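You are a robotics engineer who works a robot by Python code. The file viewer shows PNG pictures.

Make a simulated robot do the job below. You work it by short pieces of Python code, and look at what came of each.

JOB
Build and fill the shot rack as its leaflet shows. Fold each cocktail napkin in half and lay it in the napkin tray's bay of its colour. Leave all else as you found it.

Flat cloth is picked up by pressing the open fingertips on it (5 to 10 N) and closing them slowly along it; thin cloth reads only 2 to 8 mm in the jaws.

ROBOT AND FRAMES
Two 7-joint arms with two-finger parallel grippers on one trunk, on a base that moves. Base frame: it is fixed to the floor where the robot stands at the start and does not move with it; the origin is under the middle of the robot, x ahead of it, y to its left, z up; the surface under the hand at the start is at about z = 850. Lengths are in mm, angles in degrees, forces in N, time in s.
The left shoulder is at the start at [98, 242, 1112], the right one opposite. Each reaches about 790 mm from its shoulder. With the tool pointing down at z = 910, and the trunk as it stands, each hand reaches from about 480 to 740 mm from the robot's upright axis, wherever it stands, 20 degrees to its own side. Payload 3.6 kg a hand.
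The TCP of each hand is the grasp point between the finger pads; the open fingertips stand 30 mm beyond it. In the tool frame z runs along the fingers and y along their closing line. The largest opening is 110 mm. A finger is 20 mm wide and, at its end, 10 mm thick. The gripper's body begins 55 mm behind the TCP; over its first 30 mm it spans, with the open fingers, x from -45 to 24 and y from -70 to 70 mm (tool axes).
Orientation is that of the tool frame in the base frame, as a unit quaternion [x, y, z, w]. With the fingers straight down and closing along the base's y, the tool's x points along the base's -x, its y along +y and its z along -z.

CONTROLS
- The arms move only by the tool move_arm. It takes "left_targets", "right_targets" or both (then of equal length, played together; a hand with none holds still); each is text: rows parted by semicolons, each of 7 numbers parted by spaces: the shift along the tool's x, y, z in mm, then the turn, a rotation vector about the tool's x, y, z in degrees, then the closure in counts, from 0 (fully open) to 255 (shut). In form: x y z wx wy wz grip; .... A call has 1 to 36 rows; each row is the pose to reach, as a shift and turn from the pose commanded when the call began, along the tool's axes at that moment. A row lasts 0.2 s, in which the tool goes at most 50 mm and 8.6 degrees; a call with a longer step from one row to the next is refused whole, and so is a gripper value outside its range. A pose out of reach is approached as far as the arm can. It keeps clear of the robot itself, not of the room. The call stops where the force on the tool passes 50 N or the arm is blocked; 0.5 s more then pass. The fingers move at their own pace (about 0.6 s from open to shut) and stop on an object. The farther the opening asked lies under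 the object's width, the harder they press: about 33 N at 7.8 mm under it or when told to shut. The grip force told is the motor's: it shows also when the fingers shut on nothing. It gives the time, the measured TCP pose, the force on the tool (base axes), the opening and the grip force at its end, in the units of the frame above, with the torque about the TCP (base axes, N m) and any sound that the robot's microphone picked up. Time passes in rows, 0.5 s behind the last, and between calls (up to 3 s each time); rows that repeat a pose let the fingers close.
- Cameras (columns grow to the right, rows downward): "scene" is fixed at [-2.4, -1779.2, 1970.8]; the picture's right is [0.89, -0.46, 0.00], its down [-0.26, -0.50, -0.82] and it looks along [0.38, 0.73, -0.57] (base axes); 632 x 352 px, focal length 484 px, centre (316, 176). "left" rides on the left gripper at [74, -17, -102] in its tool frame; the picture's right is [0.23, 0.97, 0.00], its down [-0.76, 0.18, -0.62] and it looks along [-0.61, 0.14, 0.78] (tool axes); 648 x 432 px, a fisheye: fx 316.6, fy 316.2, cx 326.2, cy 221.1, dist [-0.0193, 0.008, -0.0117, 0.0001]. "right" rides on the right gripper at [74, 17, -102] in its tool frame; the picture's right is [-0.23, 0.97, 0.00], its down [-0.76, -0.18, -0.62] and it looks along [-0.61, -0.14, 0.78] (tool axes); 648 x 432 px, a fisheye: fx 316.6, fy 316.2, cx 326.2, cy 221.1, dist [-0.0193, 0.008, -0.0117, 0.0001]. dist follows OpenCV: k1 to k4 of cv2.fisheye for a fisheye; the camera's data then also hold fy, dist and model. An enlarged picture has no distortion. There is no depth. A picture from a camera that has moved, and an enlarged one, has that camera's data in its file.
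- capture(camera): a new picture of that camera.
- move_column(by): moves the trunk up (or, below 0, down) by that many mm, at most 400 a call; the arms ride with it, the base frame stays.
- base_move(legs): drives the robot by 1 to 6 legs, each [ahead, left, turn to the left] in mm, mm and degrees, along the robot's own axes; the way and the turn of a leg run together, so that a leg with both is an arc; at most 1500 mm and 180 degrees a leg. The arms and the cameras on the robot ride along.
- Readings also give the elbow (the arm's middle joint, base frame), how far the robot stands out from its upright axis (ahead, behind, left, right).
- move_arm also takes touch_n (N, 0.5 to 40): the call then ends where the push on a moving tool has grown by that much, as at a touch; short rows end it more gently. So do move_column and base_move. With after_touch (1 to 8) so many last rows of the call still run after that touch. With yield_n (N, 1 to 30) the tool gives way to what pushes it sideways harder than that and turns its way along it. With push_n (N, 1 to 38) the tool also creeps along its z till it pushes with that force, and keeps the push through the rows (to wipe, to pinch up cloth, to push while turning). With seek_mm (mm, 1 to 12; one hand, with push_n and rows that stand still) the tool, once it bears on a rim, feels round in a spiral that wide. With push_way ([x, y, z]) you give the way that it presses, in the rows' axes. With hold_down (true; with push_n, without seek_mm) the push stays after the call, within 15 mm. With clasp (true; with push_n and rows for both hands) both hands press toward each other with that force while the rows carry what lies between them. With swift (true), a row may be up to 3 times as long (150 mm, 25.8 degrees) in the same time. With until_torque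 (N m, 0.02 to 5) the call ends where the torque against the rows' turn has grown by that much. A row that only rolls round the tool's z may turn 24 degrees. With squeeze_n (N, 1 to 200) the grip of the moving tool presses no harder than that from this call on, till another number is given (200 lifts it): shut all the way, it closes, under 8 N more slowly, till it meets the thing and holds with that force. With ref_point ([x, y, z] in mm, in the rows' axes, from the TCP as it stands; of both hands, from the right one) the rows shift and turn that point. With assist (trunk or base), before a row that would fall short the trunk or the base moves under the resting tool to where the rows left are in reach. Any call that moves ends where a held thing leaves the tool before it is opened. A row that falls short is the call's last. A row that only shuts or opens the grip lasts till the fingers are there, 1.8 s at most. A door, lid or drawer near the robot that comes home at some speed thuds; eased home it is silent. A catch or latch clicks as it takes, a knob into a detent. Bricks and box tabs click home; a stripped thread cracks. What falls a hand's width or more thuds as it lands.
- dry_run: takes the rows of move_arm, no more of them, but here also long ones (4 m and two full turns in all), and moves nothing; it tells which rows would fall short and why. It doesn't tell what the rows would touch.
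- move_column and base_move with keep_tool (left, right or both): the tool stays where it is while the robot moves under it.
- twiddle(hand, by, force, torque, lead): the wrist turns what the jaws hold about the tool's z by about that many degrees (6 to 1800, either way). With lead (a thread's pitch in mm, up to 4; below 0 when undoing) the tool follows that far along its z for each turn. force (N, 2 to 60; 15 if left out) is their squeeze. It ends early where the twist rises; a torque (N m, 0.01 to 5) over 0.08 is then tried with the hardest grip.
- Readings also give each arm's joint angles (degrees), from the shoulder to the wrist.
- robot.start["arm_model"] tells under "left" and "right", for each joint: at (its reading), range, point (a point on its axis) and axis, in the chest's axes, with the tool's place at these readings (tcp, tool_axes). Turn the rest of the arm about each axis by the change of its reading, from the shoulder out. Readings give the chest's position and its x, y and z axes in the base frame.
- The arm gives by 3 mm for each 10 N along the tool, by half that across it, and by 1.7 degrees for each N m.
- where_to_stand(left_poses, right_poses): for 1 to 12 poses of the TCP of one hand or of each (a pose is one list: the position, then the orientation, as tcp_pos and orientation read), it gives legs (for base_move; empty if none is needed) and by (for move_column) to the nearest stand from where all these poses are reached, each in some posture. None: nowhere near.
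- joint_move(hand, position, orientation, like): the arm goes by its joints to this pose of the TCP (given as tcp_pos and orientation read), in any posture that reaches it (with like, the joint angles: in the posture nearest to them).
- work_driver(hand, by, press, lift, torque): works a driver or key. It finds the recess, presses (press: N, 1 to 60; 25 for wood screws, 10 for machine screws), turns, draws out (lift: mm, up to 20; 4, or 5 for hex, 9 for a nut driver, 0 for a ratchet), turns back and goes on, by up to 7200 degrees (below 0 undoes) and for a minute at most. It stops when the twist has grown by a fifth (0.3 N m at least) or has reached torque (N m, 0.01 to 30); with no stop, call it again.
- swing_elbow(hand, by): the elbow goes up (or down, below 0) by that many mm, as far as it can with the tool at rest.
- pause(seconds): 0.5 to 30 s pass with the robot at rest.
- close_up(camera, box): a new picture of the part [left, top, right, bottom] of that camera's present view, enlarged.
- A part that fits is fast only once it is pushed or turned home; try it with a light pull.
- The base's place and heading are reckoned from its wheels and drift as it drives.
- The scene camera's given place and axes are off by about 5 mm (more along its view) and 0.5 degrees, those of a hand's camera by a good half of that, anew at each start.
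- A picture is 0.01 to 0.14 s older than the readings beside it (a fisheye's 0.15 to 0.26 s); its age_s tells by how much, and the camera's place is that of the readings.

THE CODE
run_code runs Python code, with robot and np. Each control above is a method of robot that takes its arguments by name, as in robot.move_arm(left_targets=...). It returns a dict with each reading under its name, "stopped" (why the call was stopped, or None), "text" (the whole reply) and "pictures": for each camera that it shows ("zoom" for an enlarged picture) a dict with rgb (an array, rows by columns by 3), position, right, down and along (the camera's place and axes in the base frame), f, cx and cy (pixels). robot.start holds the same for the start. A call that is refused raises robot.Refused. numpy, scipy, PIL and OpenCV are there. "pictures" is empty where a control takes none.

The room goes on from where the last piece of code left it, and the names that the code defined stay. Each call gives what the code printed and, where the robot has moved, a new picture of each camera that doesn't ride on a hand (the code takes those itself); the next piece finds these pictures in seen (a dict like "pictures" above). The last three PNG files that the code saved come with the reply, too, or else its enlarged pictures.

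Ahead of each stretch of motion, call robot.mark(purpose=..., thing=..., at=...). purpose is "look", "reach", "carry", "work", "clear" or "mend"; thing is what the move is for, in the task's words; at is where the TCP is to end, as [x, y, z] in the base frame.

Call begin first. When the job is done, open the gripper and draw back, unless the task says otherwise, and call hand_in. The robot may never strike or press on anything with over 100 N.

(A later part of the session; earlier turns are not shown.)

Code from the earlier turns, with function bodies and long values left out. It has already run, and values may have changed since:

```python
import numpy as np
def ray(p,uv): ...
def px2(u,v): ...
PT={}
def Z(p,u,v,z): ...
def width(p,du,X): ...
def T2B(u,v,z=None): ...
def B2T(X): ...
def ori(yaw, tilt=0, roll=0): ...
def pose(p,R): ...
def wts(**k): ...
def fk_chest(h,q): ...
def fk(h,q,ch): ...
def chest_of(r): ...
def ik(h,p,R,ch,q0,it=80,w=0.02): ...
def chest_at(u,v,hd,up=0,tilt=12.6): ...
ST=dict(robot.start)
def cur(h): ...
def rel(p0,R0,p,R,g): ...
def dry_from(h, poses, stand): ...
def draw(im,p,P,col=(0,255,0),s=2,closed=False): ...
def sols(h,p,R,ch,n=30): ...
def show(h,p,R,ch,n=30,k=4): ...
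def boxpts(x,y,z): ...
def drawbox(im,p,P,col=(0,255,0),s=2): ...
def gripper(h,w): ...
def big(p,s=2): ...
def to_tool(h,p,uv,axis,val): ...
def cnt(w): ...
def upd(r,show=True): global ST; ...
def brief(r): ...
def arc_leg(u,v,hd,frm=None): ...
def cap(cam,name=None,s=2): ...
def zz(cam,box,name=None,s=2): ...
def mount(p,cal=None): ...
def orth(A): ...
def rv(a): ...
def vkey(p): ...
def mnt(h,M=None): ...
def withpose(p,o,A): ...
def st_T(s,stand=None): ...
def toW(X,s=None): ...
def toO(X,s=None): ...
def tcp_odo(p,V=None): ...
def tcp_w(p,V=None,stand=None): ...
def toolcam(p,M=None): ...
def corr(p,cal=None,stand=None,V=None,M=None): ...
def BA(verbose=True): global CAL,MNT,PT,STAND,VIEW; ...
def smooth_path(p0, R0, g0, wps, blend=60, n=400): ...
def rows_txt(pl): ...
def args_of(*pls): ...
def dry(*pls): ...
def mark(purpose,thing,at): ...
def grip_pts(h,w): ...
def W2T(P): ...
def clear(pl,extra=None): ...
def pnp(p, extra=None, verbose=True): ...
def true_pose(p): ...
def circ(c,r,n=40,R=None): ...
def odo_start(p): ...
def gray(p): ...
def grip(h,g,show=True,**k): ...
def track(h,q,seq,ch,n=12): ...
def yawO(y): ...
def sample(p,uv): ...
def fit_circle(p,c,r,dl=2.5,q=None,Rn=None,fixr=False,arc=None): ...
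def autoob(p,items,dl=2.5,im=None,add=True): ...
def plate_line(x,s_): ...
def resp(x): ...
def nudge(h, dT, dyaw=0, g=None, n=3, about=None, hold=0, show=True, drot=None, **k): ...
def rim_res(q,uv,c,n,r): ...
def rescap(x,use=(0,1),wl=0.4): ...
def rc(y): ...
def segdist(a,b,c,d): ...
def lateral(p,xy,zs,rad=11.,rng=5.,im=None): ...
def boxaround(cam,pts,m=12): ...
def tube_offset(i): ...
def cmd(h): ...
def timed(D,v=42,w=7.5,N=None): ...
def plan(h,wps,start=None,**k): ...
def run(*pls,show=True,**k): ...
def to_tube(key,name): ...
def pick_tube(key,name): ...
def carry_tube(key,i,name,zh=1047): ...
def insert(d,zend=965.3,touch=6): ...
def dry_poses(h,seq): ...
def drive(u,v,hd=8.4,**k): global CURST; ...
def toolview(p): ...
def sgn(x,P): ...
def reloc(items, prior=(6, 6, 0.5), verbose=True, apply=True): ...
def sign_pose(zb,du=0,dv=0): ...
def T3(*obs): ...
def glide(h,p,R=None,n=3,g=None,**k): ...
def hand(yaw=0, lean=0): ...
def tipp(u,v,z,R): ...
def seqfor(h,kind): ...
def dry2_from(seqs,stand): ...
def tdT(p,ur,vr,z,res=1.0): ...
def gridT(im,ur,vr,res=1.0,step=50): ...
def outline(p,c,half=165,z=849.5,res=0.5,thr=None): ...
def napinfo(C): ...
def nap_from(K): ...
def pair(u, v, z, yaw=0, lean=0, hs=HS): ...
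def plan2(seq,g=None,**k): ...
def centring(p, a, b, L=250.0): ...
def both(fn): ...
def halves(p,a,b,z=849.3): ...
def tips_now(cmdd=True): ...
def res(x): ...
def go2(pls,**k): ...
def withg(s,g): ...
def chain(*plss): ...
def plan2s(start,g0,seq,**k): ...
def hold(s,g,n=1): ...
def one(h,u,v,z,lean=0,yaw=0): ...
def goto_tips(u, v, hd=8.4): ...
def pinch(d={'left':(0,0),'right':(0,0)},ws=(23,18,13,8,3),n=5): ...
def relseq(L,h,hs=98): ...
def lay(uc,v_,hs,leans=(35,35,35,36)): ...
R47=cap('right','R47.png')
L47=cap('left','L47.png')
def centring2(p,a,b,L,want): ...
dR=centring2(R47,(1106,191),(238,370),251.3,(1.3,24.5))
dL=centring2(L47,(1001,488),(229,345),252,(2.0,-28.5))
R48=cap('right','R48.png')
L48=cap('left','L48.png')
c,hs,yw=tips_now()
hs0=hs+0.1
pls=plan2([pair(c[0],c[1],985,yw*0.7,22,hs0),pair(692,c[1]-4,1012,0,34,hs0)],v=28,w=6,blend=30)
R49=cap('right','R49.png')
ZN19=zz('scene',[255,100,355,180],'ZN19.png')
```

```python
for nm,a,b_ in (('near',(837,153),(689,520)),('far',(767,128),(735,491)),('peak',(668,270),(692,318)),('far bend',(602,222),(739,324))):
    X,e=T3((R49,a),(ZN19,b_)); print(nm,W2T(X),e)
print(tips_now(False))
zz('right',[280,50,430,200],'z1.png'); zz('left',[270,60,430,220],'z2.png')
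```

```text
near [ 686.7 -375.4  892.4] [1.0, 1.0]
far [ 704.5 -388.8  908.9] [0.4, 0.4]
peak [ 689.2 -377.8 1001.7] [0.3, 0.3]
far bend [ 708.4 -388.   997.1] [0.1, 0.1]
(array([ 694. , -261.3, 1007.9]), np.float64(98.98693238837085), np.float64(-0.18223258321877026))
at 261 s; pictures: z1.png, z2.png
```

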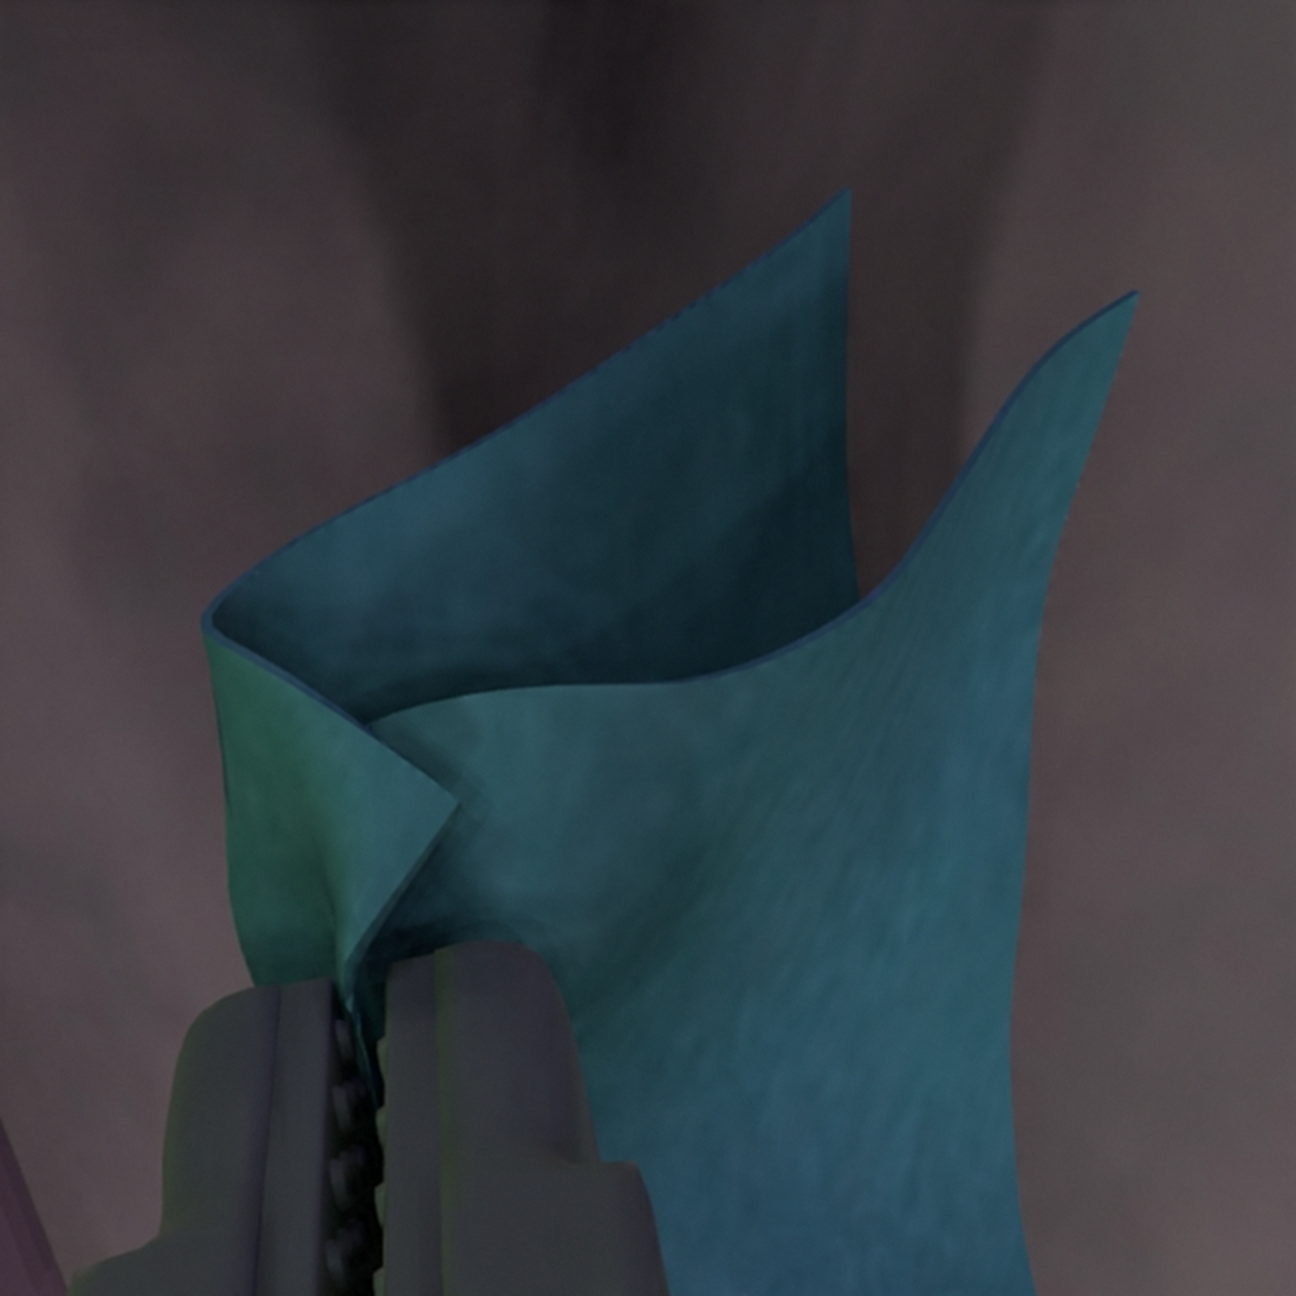

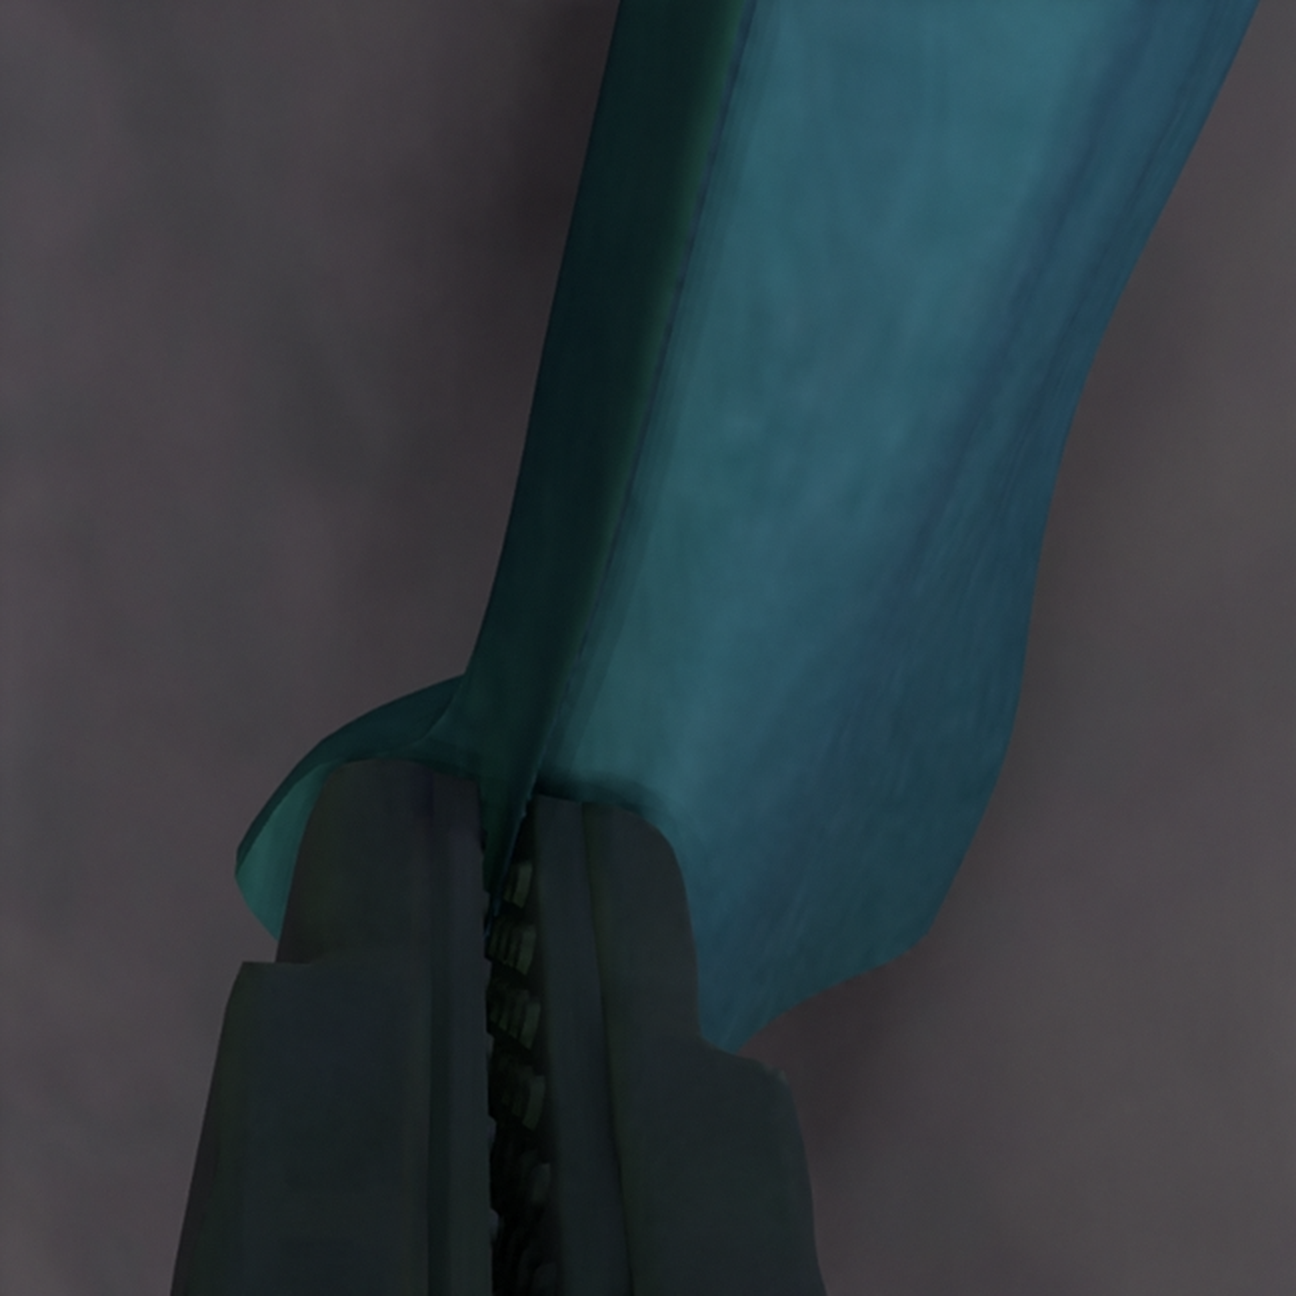

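```python
mark('carry','teal napkin to the teal bay',pair(286,337,868,0,32)['right'][0])
r=goto_tips(430,336)
R50=cap('right','R50.png'); L50=cap('left','L50.png'); ZN20=zz('scene',[125,55,265,150],'ZN20.png'); print(tips_now(False))
```

```text
t 265.4 stopped None
 left T[ 418.6  452.5 1032.2] yaw 90.3 tilt 0.2 roll -33.6 F[-0.2 -2.  -0.6] w 1.9 gf 18.1 q [ 125   18 -111   78 -117   75  -48]
 right T[ 419.8  254.5 1032.7] yaw 90.8 tilt 0.0 roll -33.9 F[-0.1  2.1 -0.3] w 2.0 gf 13.1 q [  96   19  -65   80   87 -111   -2]
leg [-259.9  602.    -0.4] now [-259.3  356.3    0. ] 8.494074803129672
(array([ 434.7,  350.1, 1007.5]), np.float64(98.96898427674647), np.float64(-0.4185619014855348))
at 266 s; pictures: scene, R50.png, L50.png, ZN20.png
```

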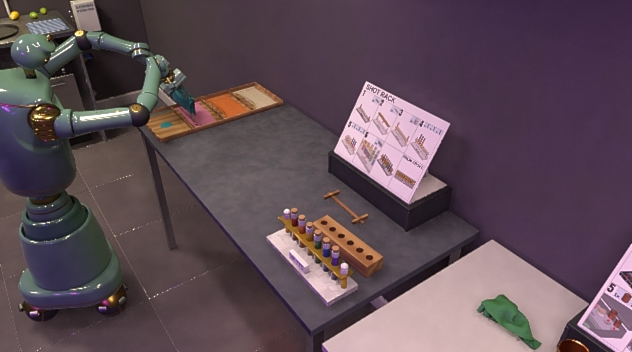

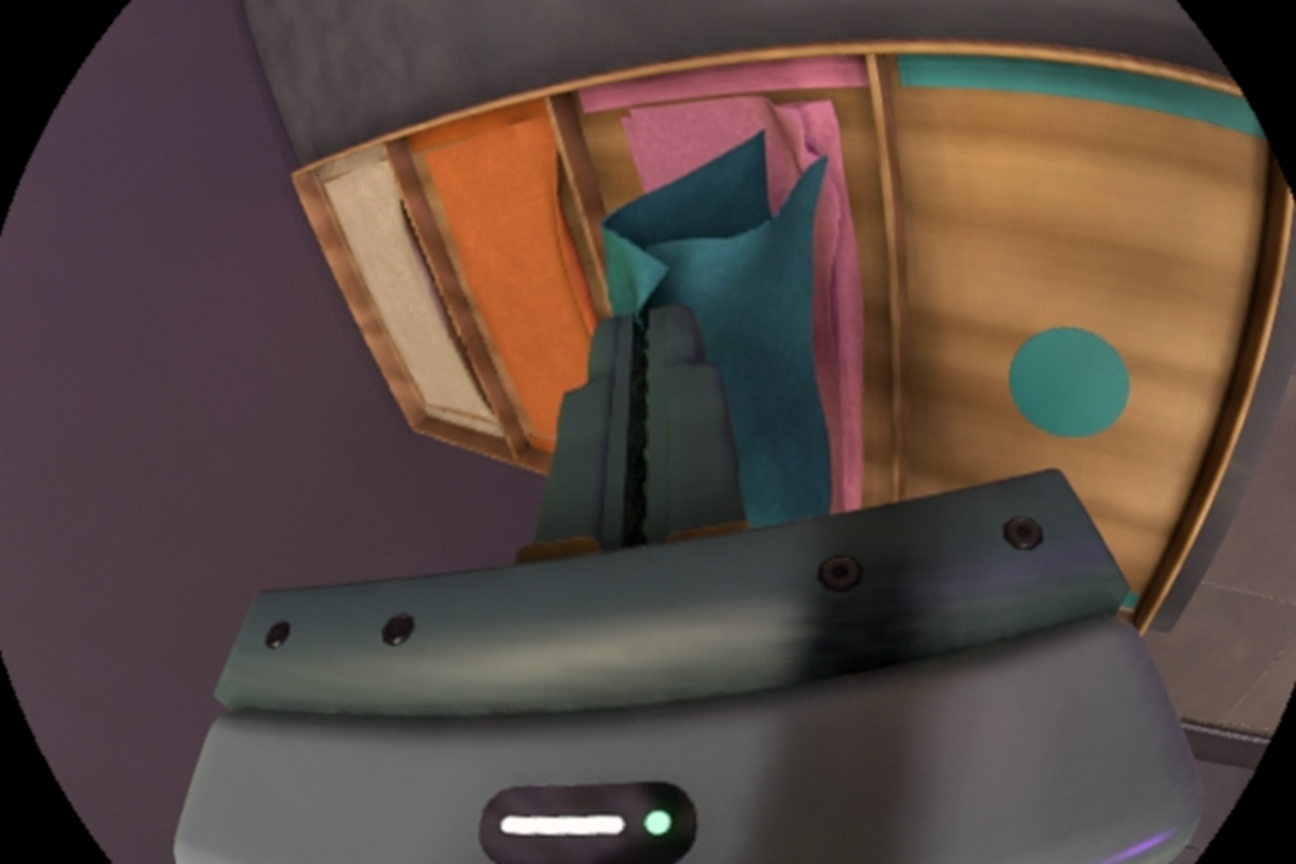

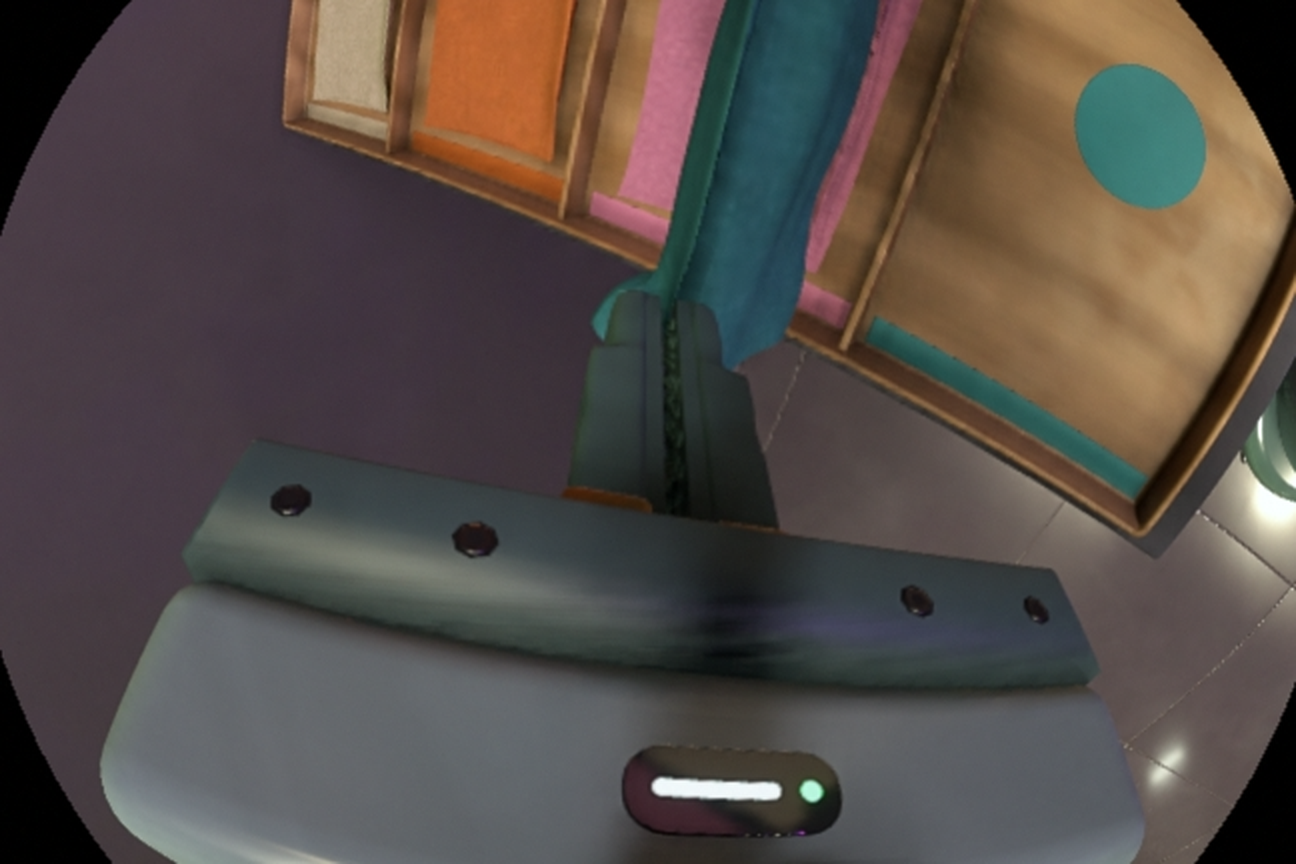

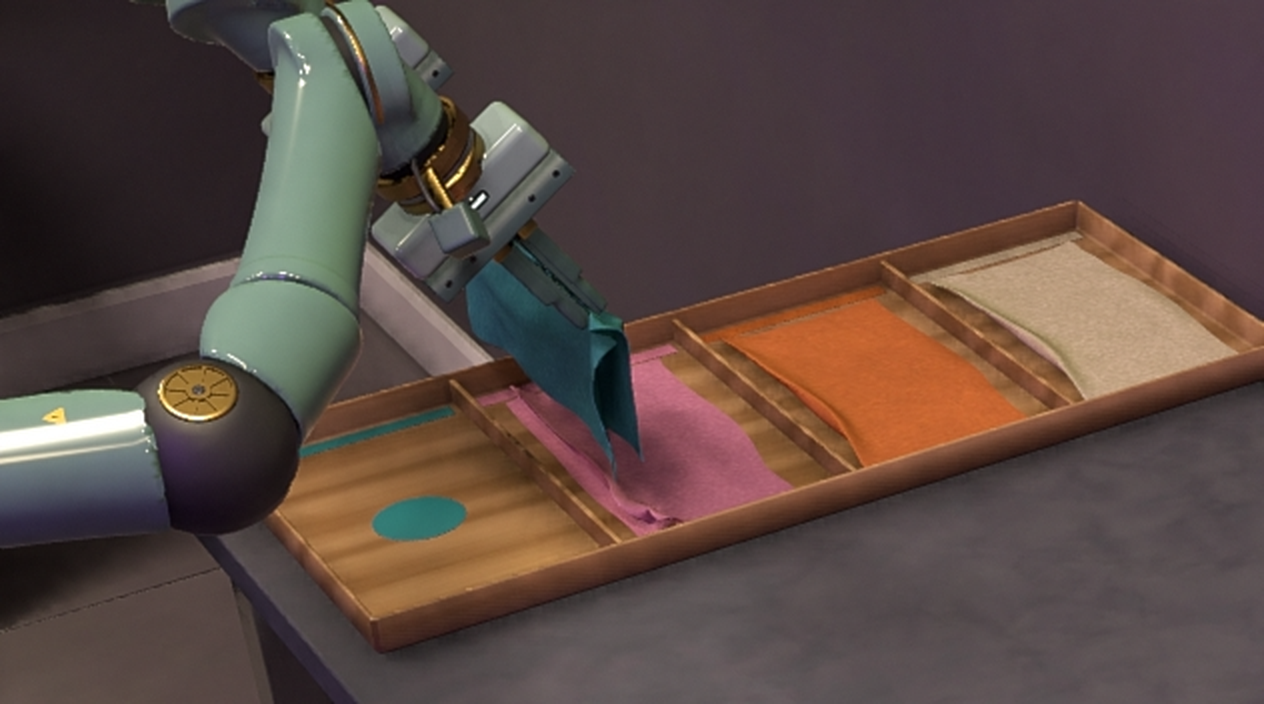

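```python
PT['dTeal']=T2B(333,340.5,851.5)
reloc([(R50,'tFR',(293,175)),(R50,'tFL',(415,432)),(R50,'dTeal',(1069,382)),(L50,'dTeal',(1140,136)),(L50,'d1L',(843,349)),(L50,'d2L',(562,218)),(L50,'tFL',(284,124)),(L50,'tNL',(1139,540))])
for nm,a,b_ in (('near',(827,154),(614,476)),('far',(764,129),(641,458))):
    X,e=T3((R50,a),(ZN20,b_)); print(nm,W2T(X),e)
print(tips_now(False)); q=corr(L50); d=B2T(ray(q,px2(784,340))); o=W2T(q['position']); c=tips_now(False)[0]; print('left near corner',[o+d*(u-o[0])/d[0] for u in (c[0],c[0]+5)])
v_=337; hs=hs0
pls=plan2([pair(421,v_+2,985,0,34,hs),pair(398,v_,974,0,34,hs),pair(360,v_,953,0,34,hs),pair(328,v_,920,0,34,hs),pair(289,v_,873,0,33,hs)],v=17,w=4.5,blend=14)
dry(*pls)
x,y,hd=ST['robot x, y, heading']; chn=chest_of(ST)
for h,p in zip(('left','right'),pls):
    for q,e,m,el in track(h,ST[h+'_joint angles'],[r_[:2] for r_ in p['rows'][3::4]+p['rows'][-1:]],chn): print('  ',h,q.round(0),e,m,el.round(0))
```

```text
stand [-2.   5.9 -0.8] -> [-1.4  2.2 -1.1] res [-0.   0.5  0.3 -1.2 -0.3  1.8  0.7  0.4 -0.3 -0.5 -0.2 -0.   0.6  0.3  0.3 -1.7]
near [426.3 226.9 900.9] [0.3, 0.3]
far [441.5 214.  914.7] [0.1, 0.1]
(array([ 434.7,  342.5, 1007.5]), np.float64(98.96898427674645), np.float64(-0.7303349871028152))
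left near corner [array([434.7, 480.8, 896.6]), array([439.7, 490.1, 876.9])]
dry (15 rows): every row is in reach
   left [ 124.   21. -113.   91. -124.   75.  -35.] 0.0 34 [ 119.  682. 1217.]
   left [ 124.   24. -115.  105. -132.   76.  -23.] 0.0 32 [ 115.  696. 1213.]
   left [ 121.   24. -118.  113. -141.   78.  -12.] 0.0 23 [ 120.  699. 1195.]
   left [ 119.   24. -120.  116. -144.   78.   -9.] 0.0 20 [ 123.  698. 1186.]
   right [  91.   25.  -67.   93.   86. -112.    6.] 0.0 42 [ 137.    7. 1069.]
   right [  87.   29.  -70.  107.   86. -115.   16.] 0.0 37 [ 124.  -17. 1051.]
   right [  82.   32.  -74.  115.   81. -115.   22.] 0.0 29 [ 110.  -30. 1025.]
   right [  80.   33.  -75.  118.   79. -114.   25.] 0.0 26 [ 104.  -34. 1015.]
at 266 s; pictures: scene
```

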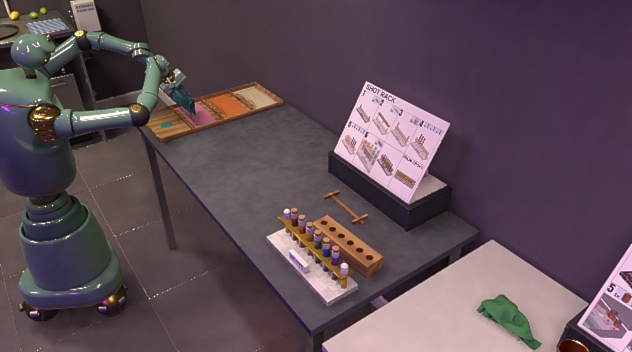

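```python
v_=334.5
pls=plan2([pair(420,v_+2,985,0,34,hs),pair(398,v_,972,0,34,hs),pair(360,v_,950,0,34,hs),pair(328,v_,917,0,34,hs),pair(290,v_,874,0,33,hs)],v=17,w=4.5,blend=14)
r=go2(pls)
R51=cap('right','R51.png'); L51=cap('left','L51.png'); ZN21=zz('scene',[130,85,230,150],'ZN21.png'); print(tips_now(False))
```

```text
dry (14 rows): every row is in reach
t 268.7 stopped None
 left T[273.6 440.  897.8] yaw 91.0 tilt -0.1 roll -33.0 F[ 0.6 -1.6 -0.2] w 1.9 gf 18.4 q [ 119   23 -119  115 -144   79   -9]
 right T[277.6 242.9 898.9] yaw 91.3 tilt -0.0 roll -33.1 F[-0.1  1.5 -0.3] w 2.0 gf 13.3 q [  80   34  -75  118   79 -114   24]
 left joints allow a turn about the tool's z of: [190.0, -200.0] | right joints allow a turn about the tool's z of: [150.0, -200.0]
(array([290.6, 333.4, 873.2]), np.float64(98.5536130792501), np.float64(0.0462455551744608))
at 269 s; pictures: scene, R51.png, L51.png, ZN21.png
```

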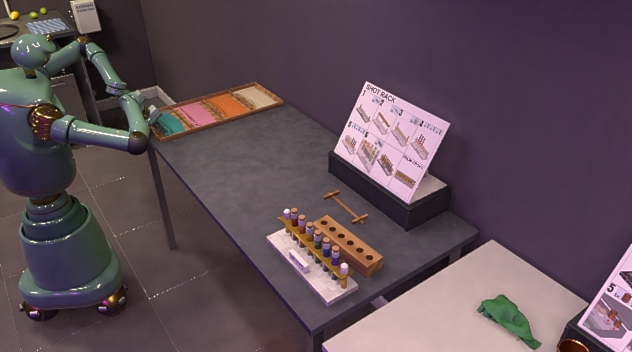

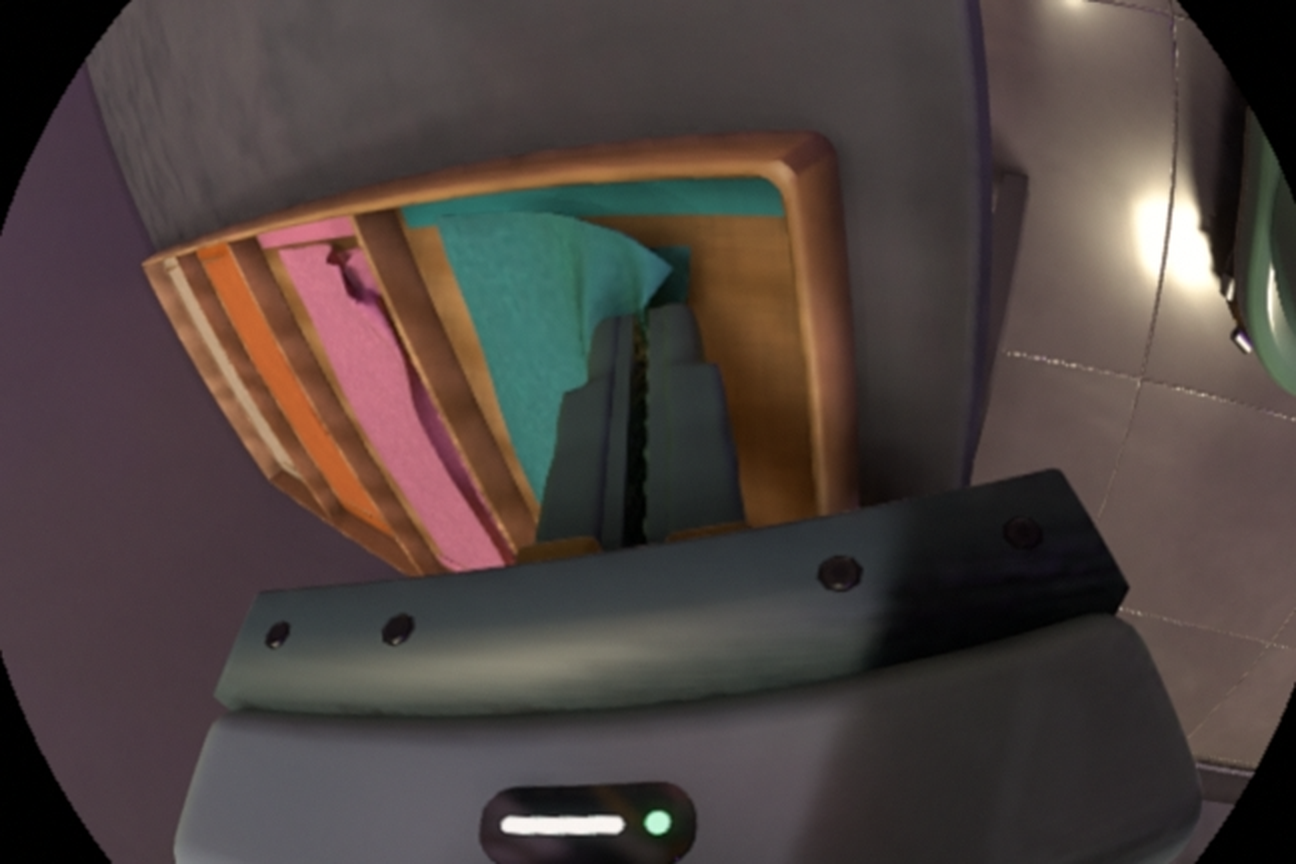

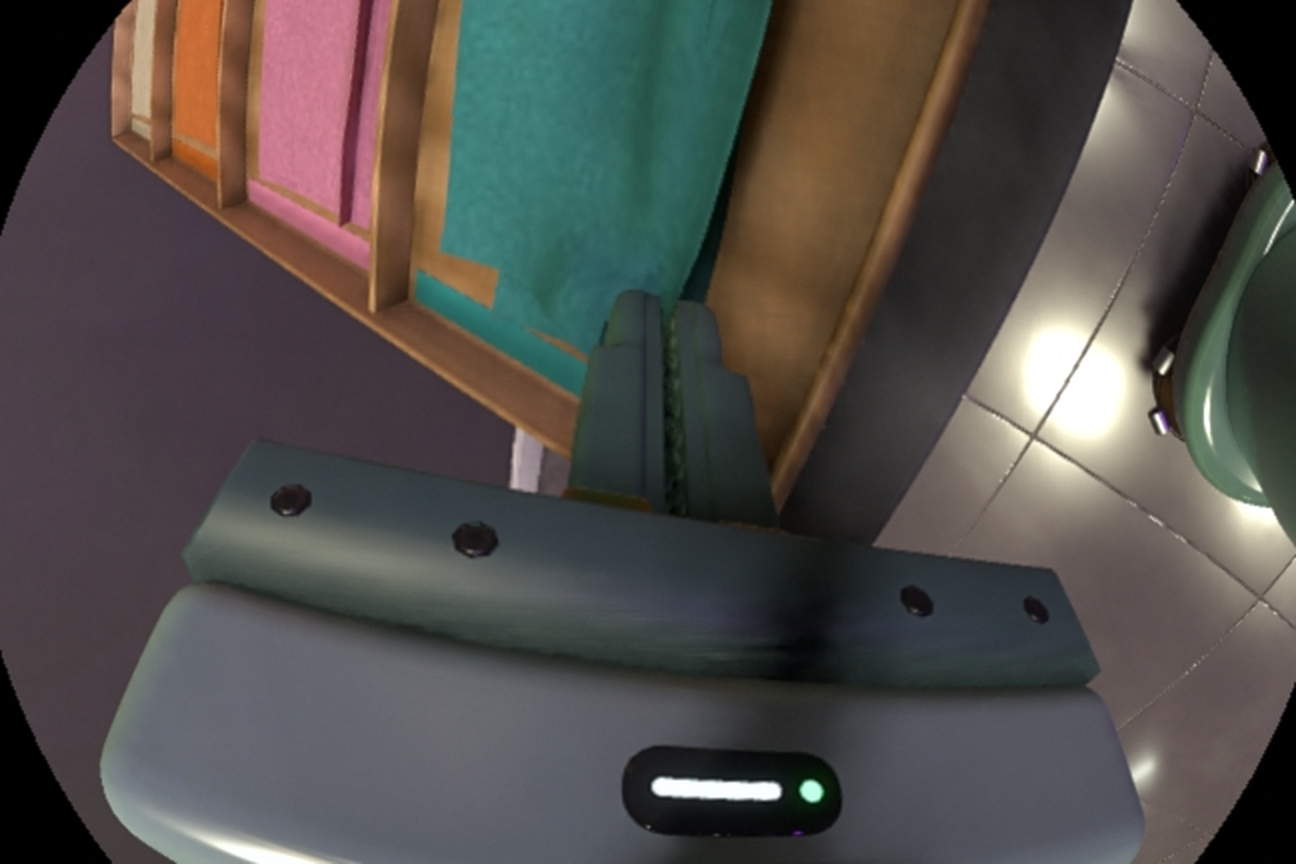

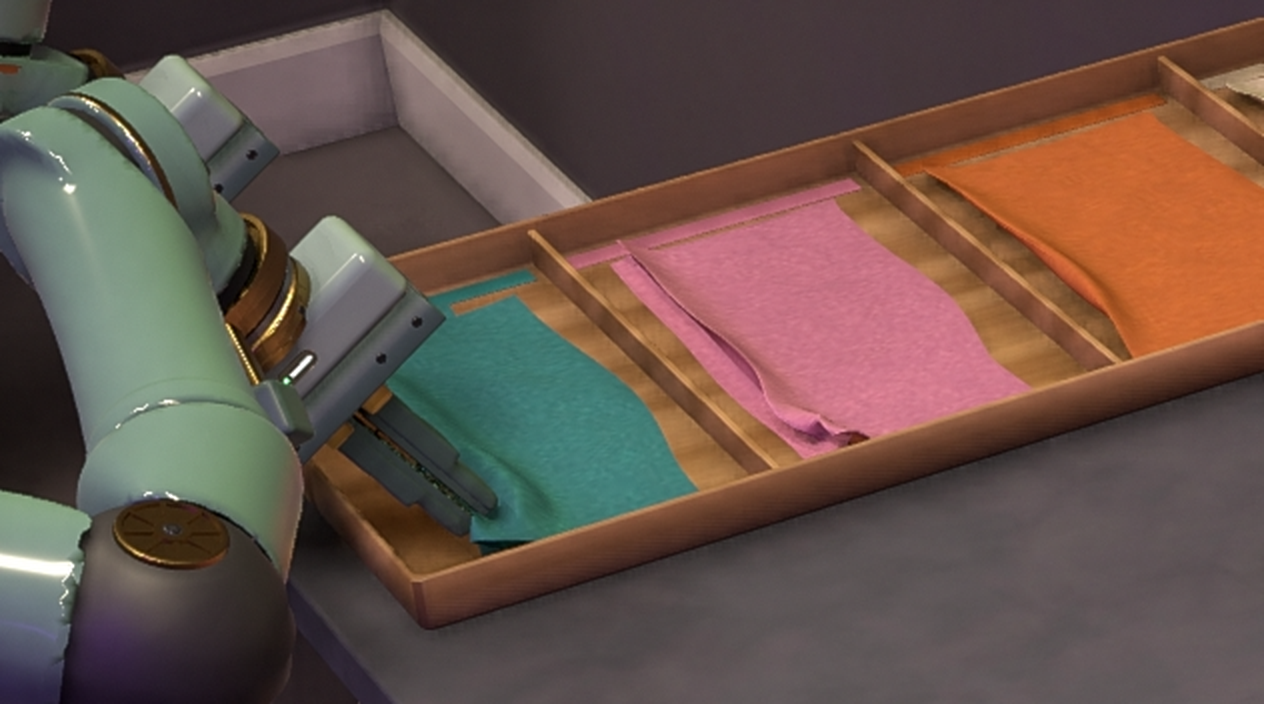

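```python
Za=zz('right',[200,70,380,230],'z1.png'); Zb=zz('left',[190,60,390,220],'z2.png')
print('upper R',W2T(Z(R51,437,218,854)),'upper L',W2T(Z(L51,441,250,854)),'lower L',W2T(Z(L51,493,308,852)),W2T(Z(L51,498,270,852)),'loop R',W2T(Z(R51,690,247,853)),'div',W2T(Z(R51,356,216,868.5)),W2T(Z(L51,372,311,868.5)))
```

```text
upper R [384.1 205.6 854. ] upper L [390.5 451.7 854. ] lower L [363.7 464.4 852. ] [363.4 449.8 852. ] loop R [288.1 217.8 853. ] div [410.4 195.4 868.5] [412.7 481.  868.5]
at 269 s; pictures: z1.png, z2.png
```

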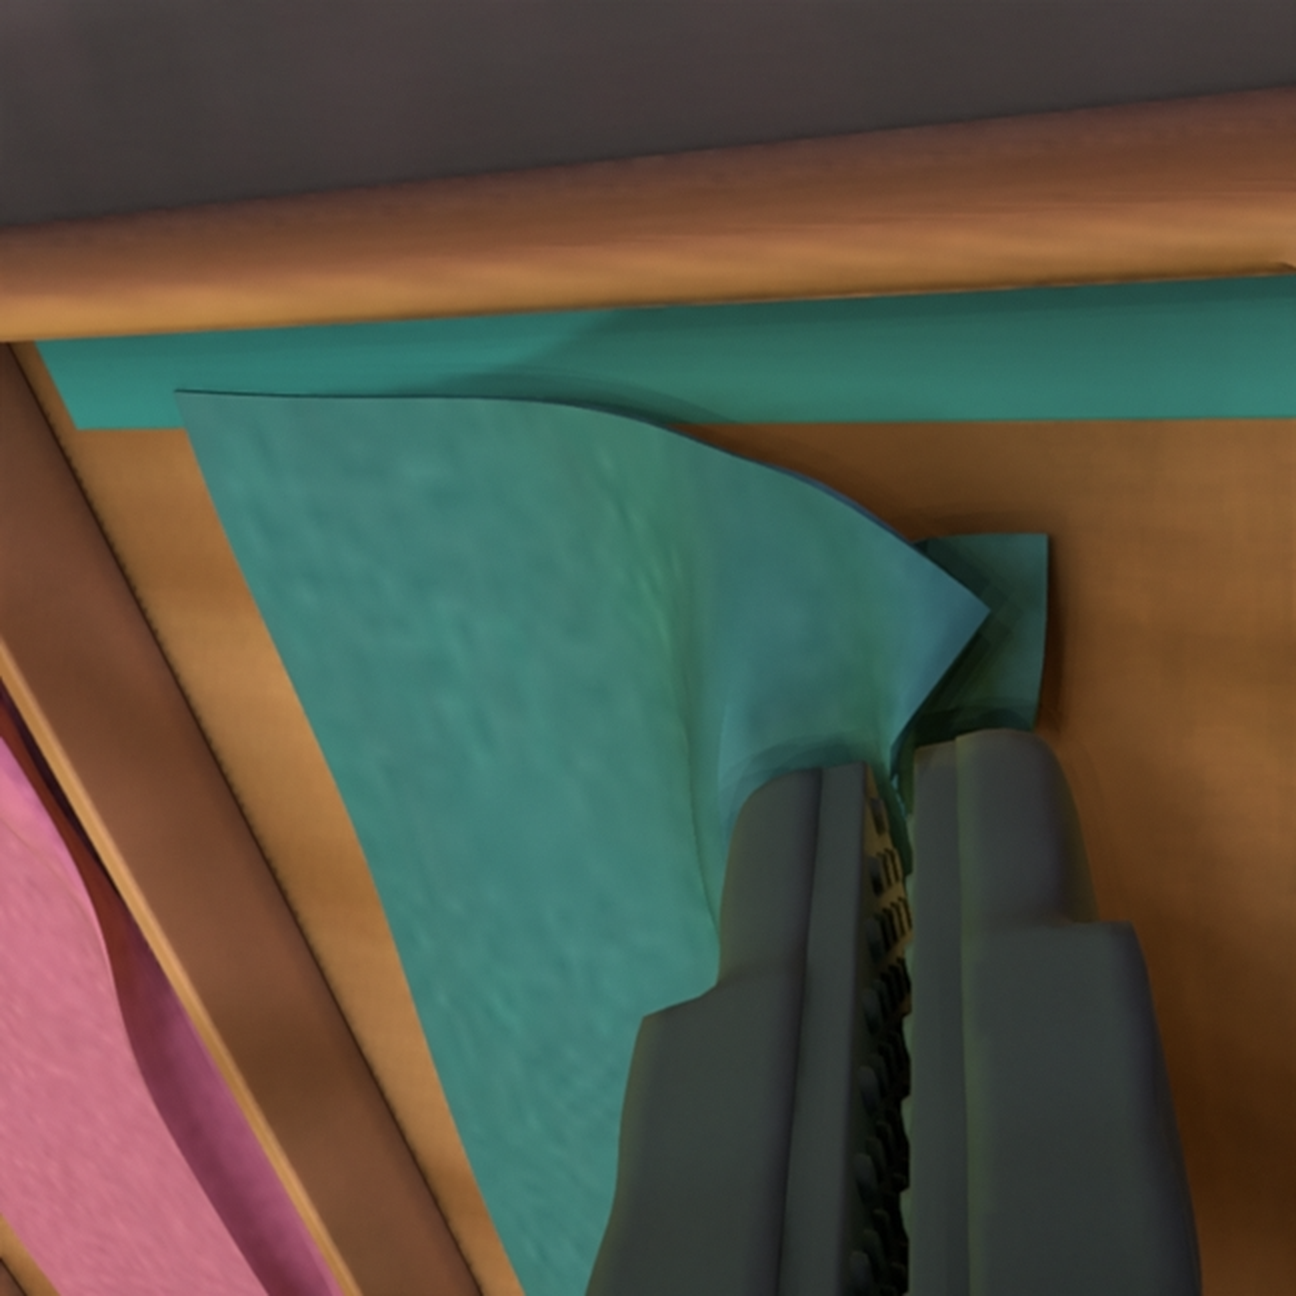

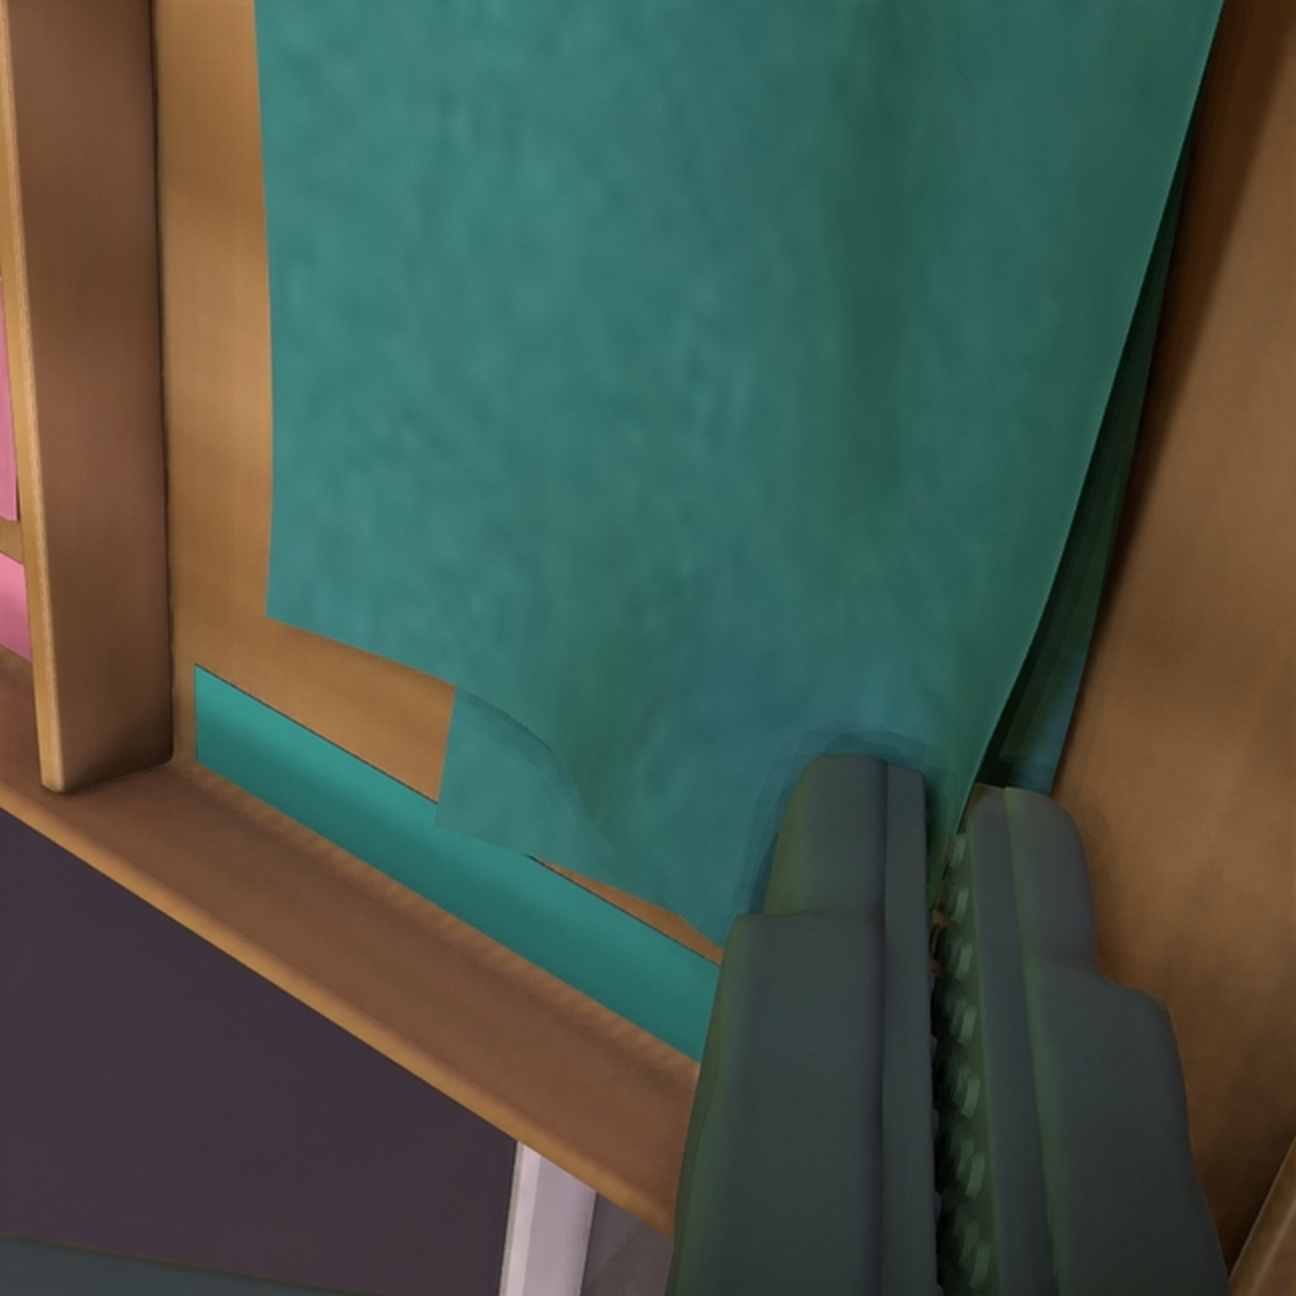

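```python
pls=plan2([pair(335,v_+1,950,0,34,hs),pair(405,v_+2,985,0,36,hs),pair(416,v_+2,976,0,37,hs)],v=20,w=4.5,blend=20)
mark('mend','lift the teal napkin to lay it again without the pleat',pls[1]['rows'][-1][0])
r=go2(pls)
R52=cap('right','R52.png'); L52=cap('left','L52.png'); ZN22=zz('scene',[140,70,240,140],'ZN22.png'); print(tips_now(False))
```

```text
dry (12 rows): every row is in reach
t 271.4 stopped None
 left T[396.  443.2 998. ] yaw 90.9 tilt -0.1 roll -37.0 F[-0.1 -1.7  0. ] w 1.9 gf 17.9 q [ 123   20 -113   88 -127   73  -35]
 right T[ 400.6  245.1 1000.4] yaw 91.2 tilt -0.3 roll -36.5 F[-0.4  1.1  0.2] w 2.0 gf 13.9 q [  91   24  -67   90   82 -108    2]
 left joints allow a turn about the tool's z of: [150.0, -230.0] | right joints allow a turn about the tool's z of: [170.0, -170.0]
(array([414.9, 333.6, 975.2]), np.float64(99.05489062722043), np.float64(0.16408495938505682))
at 272 s; pictures: scene, R52.png, L52.png, ZN22.png
```

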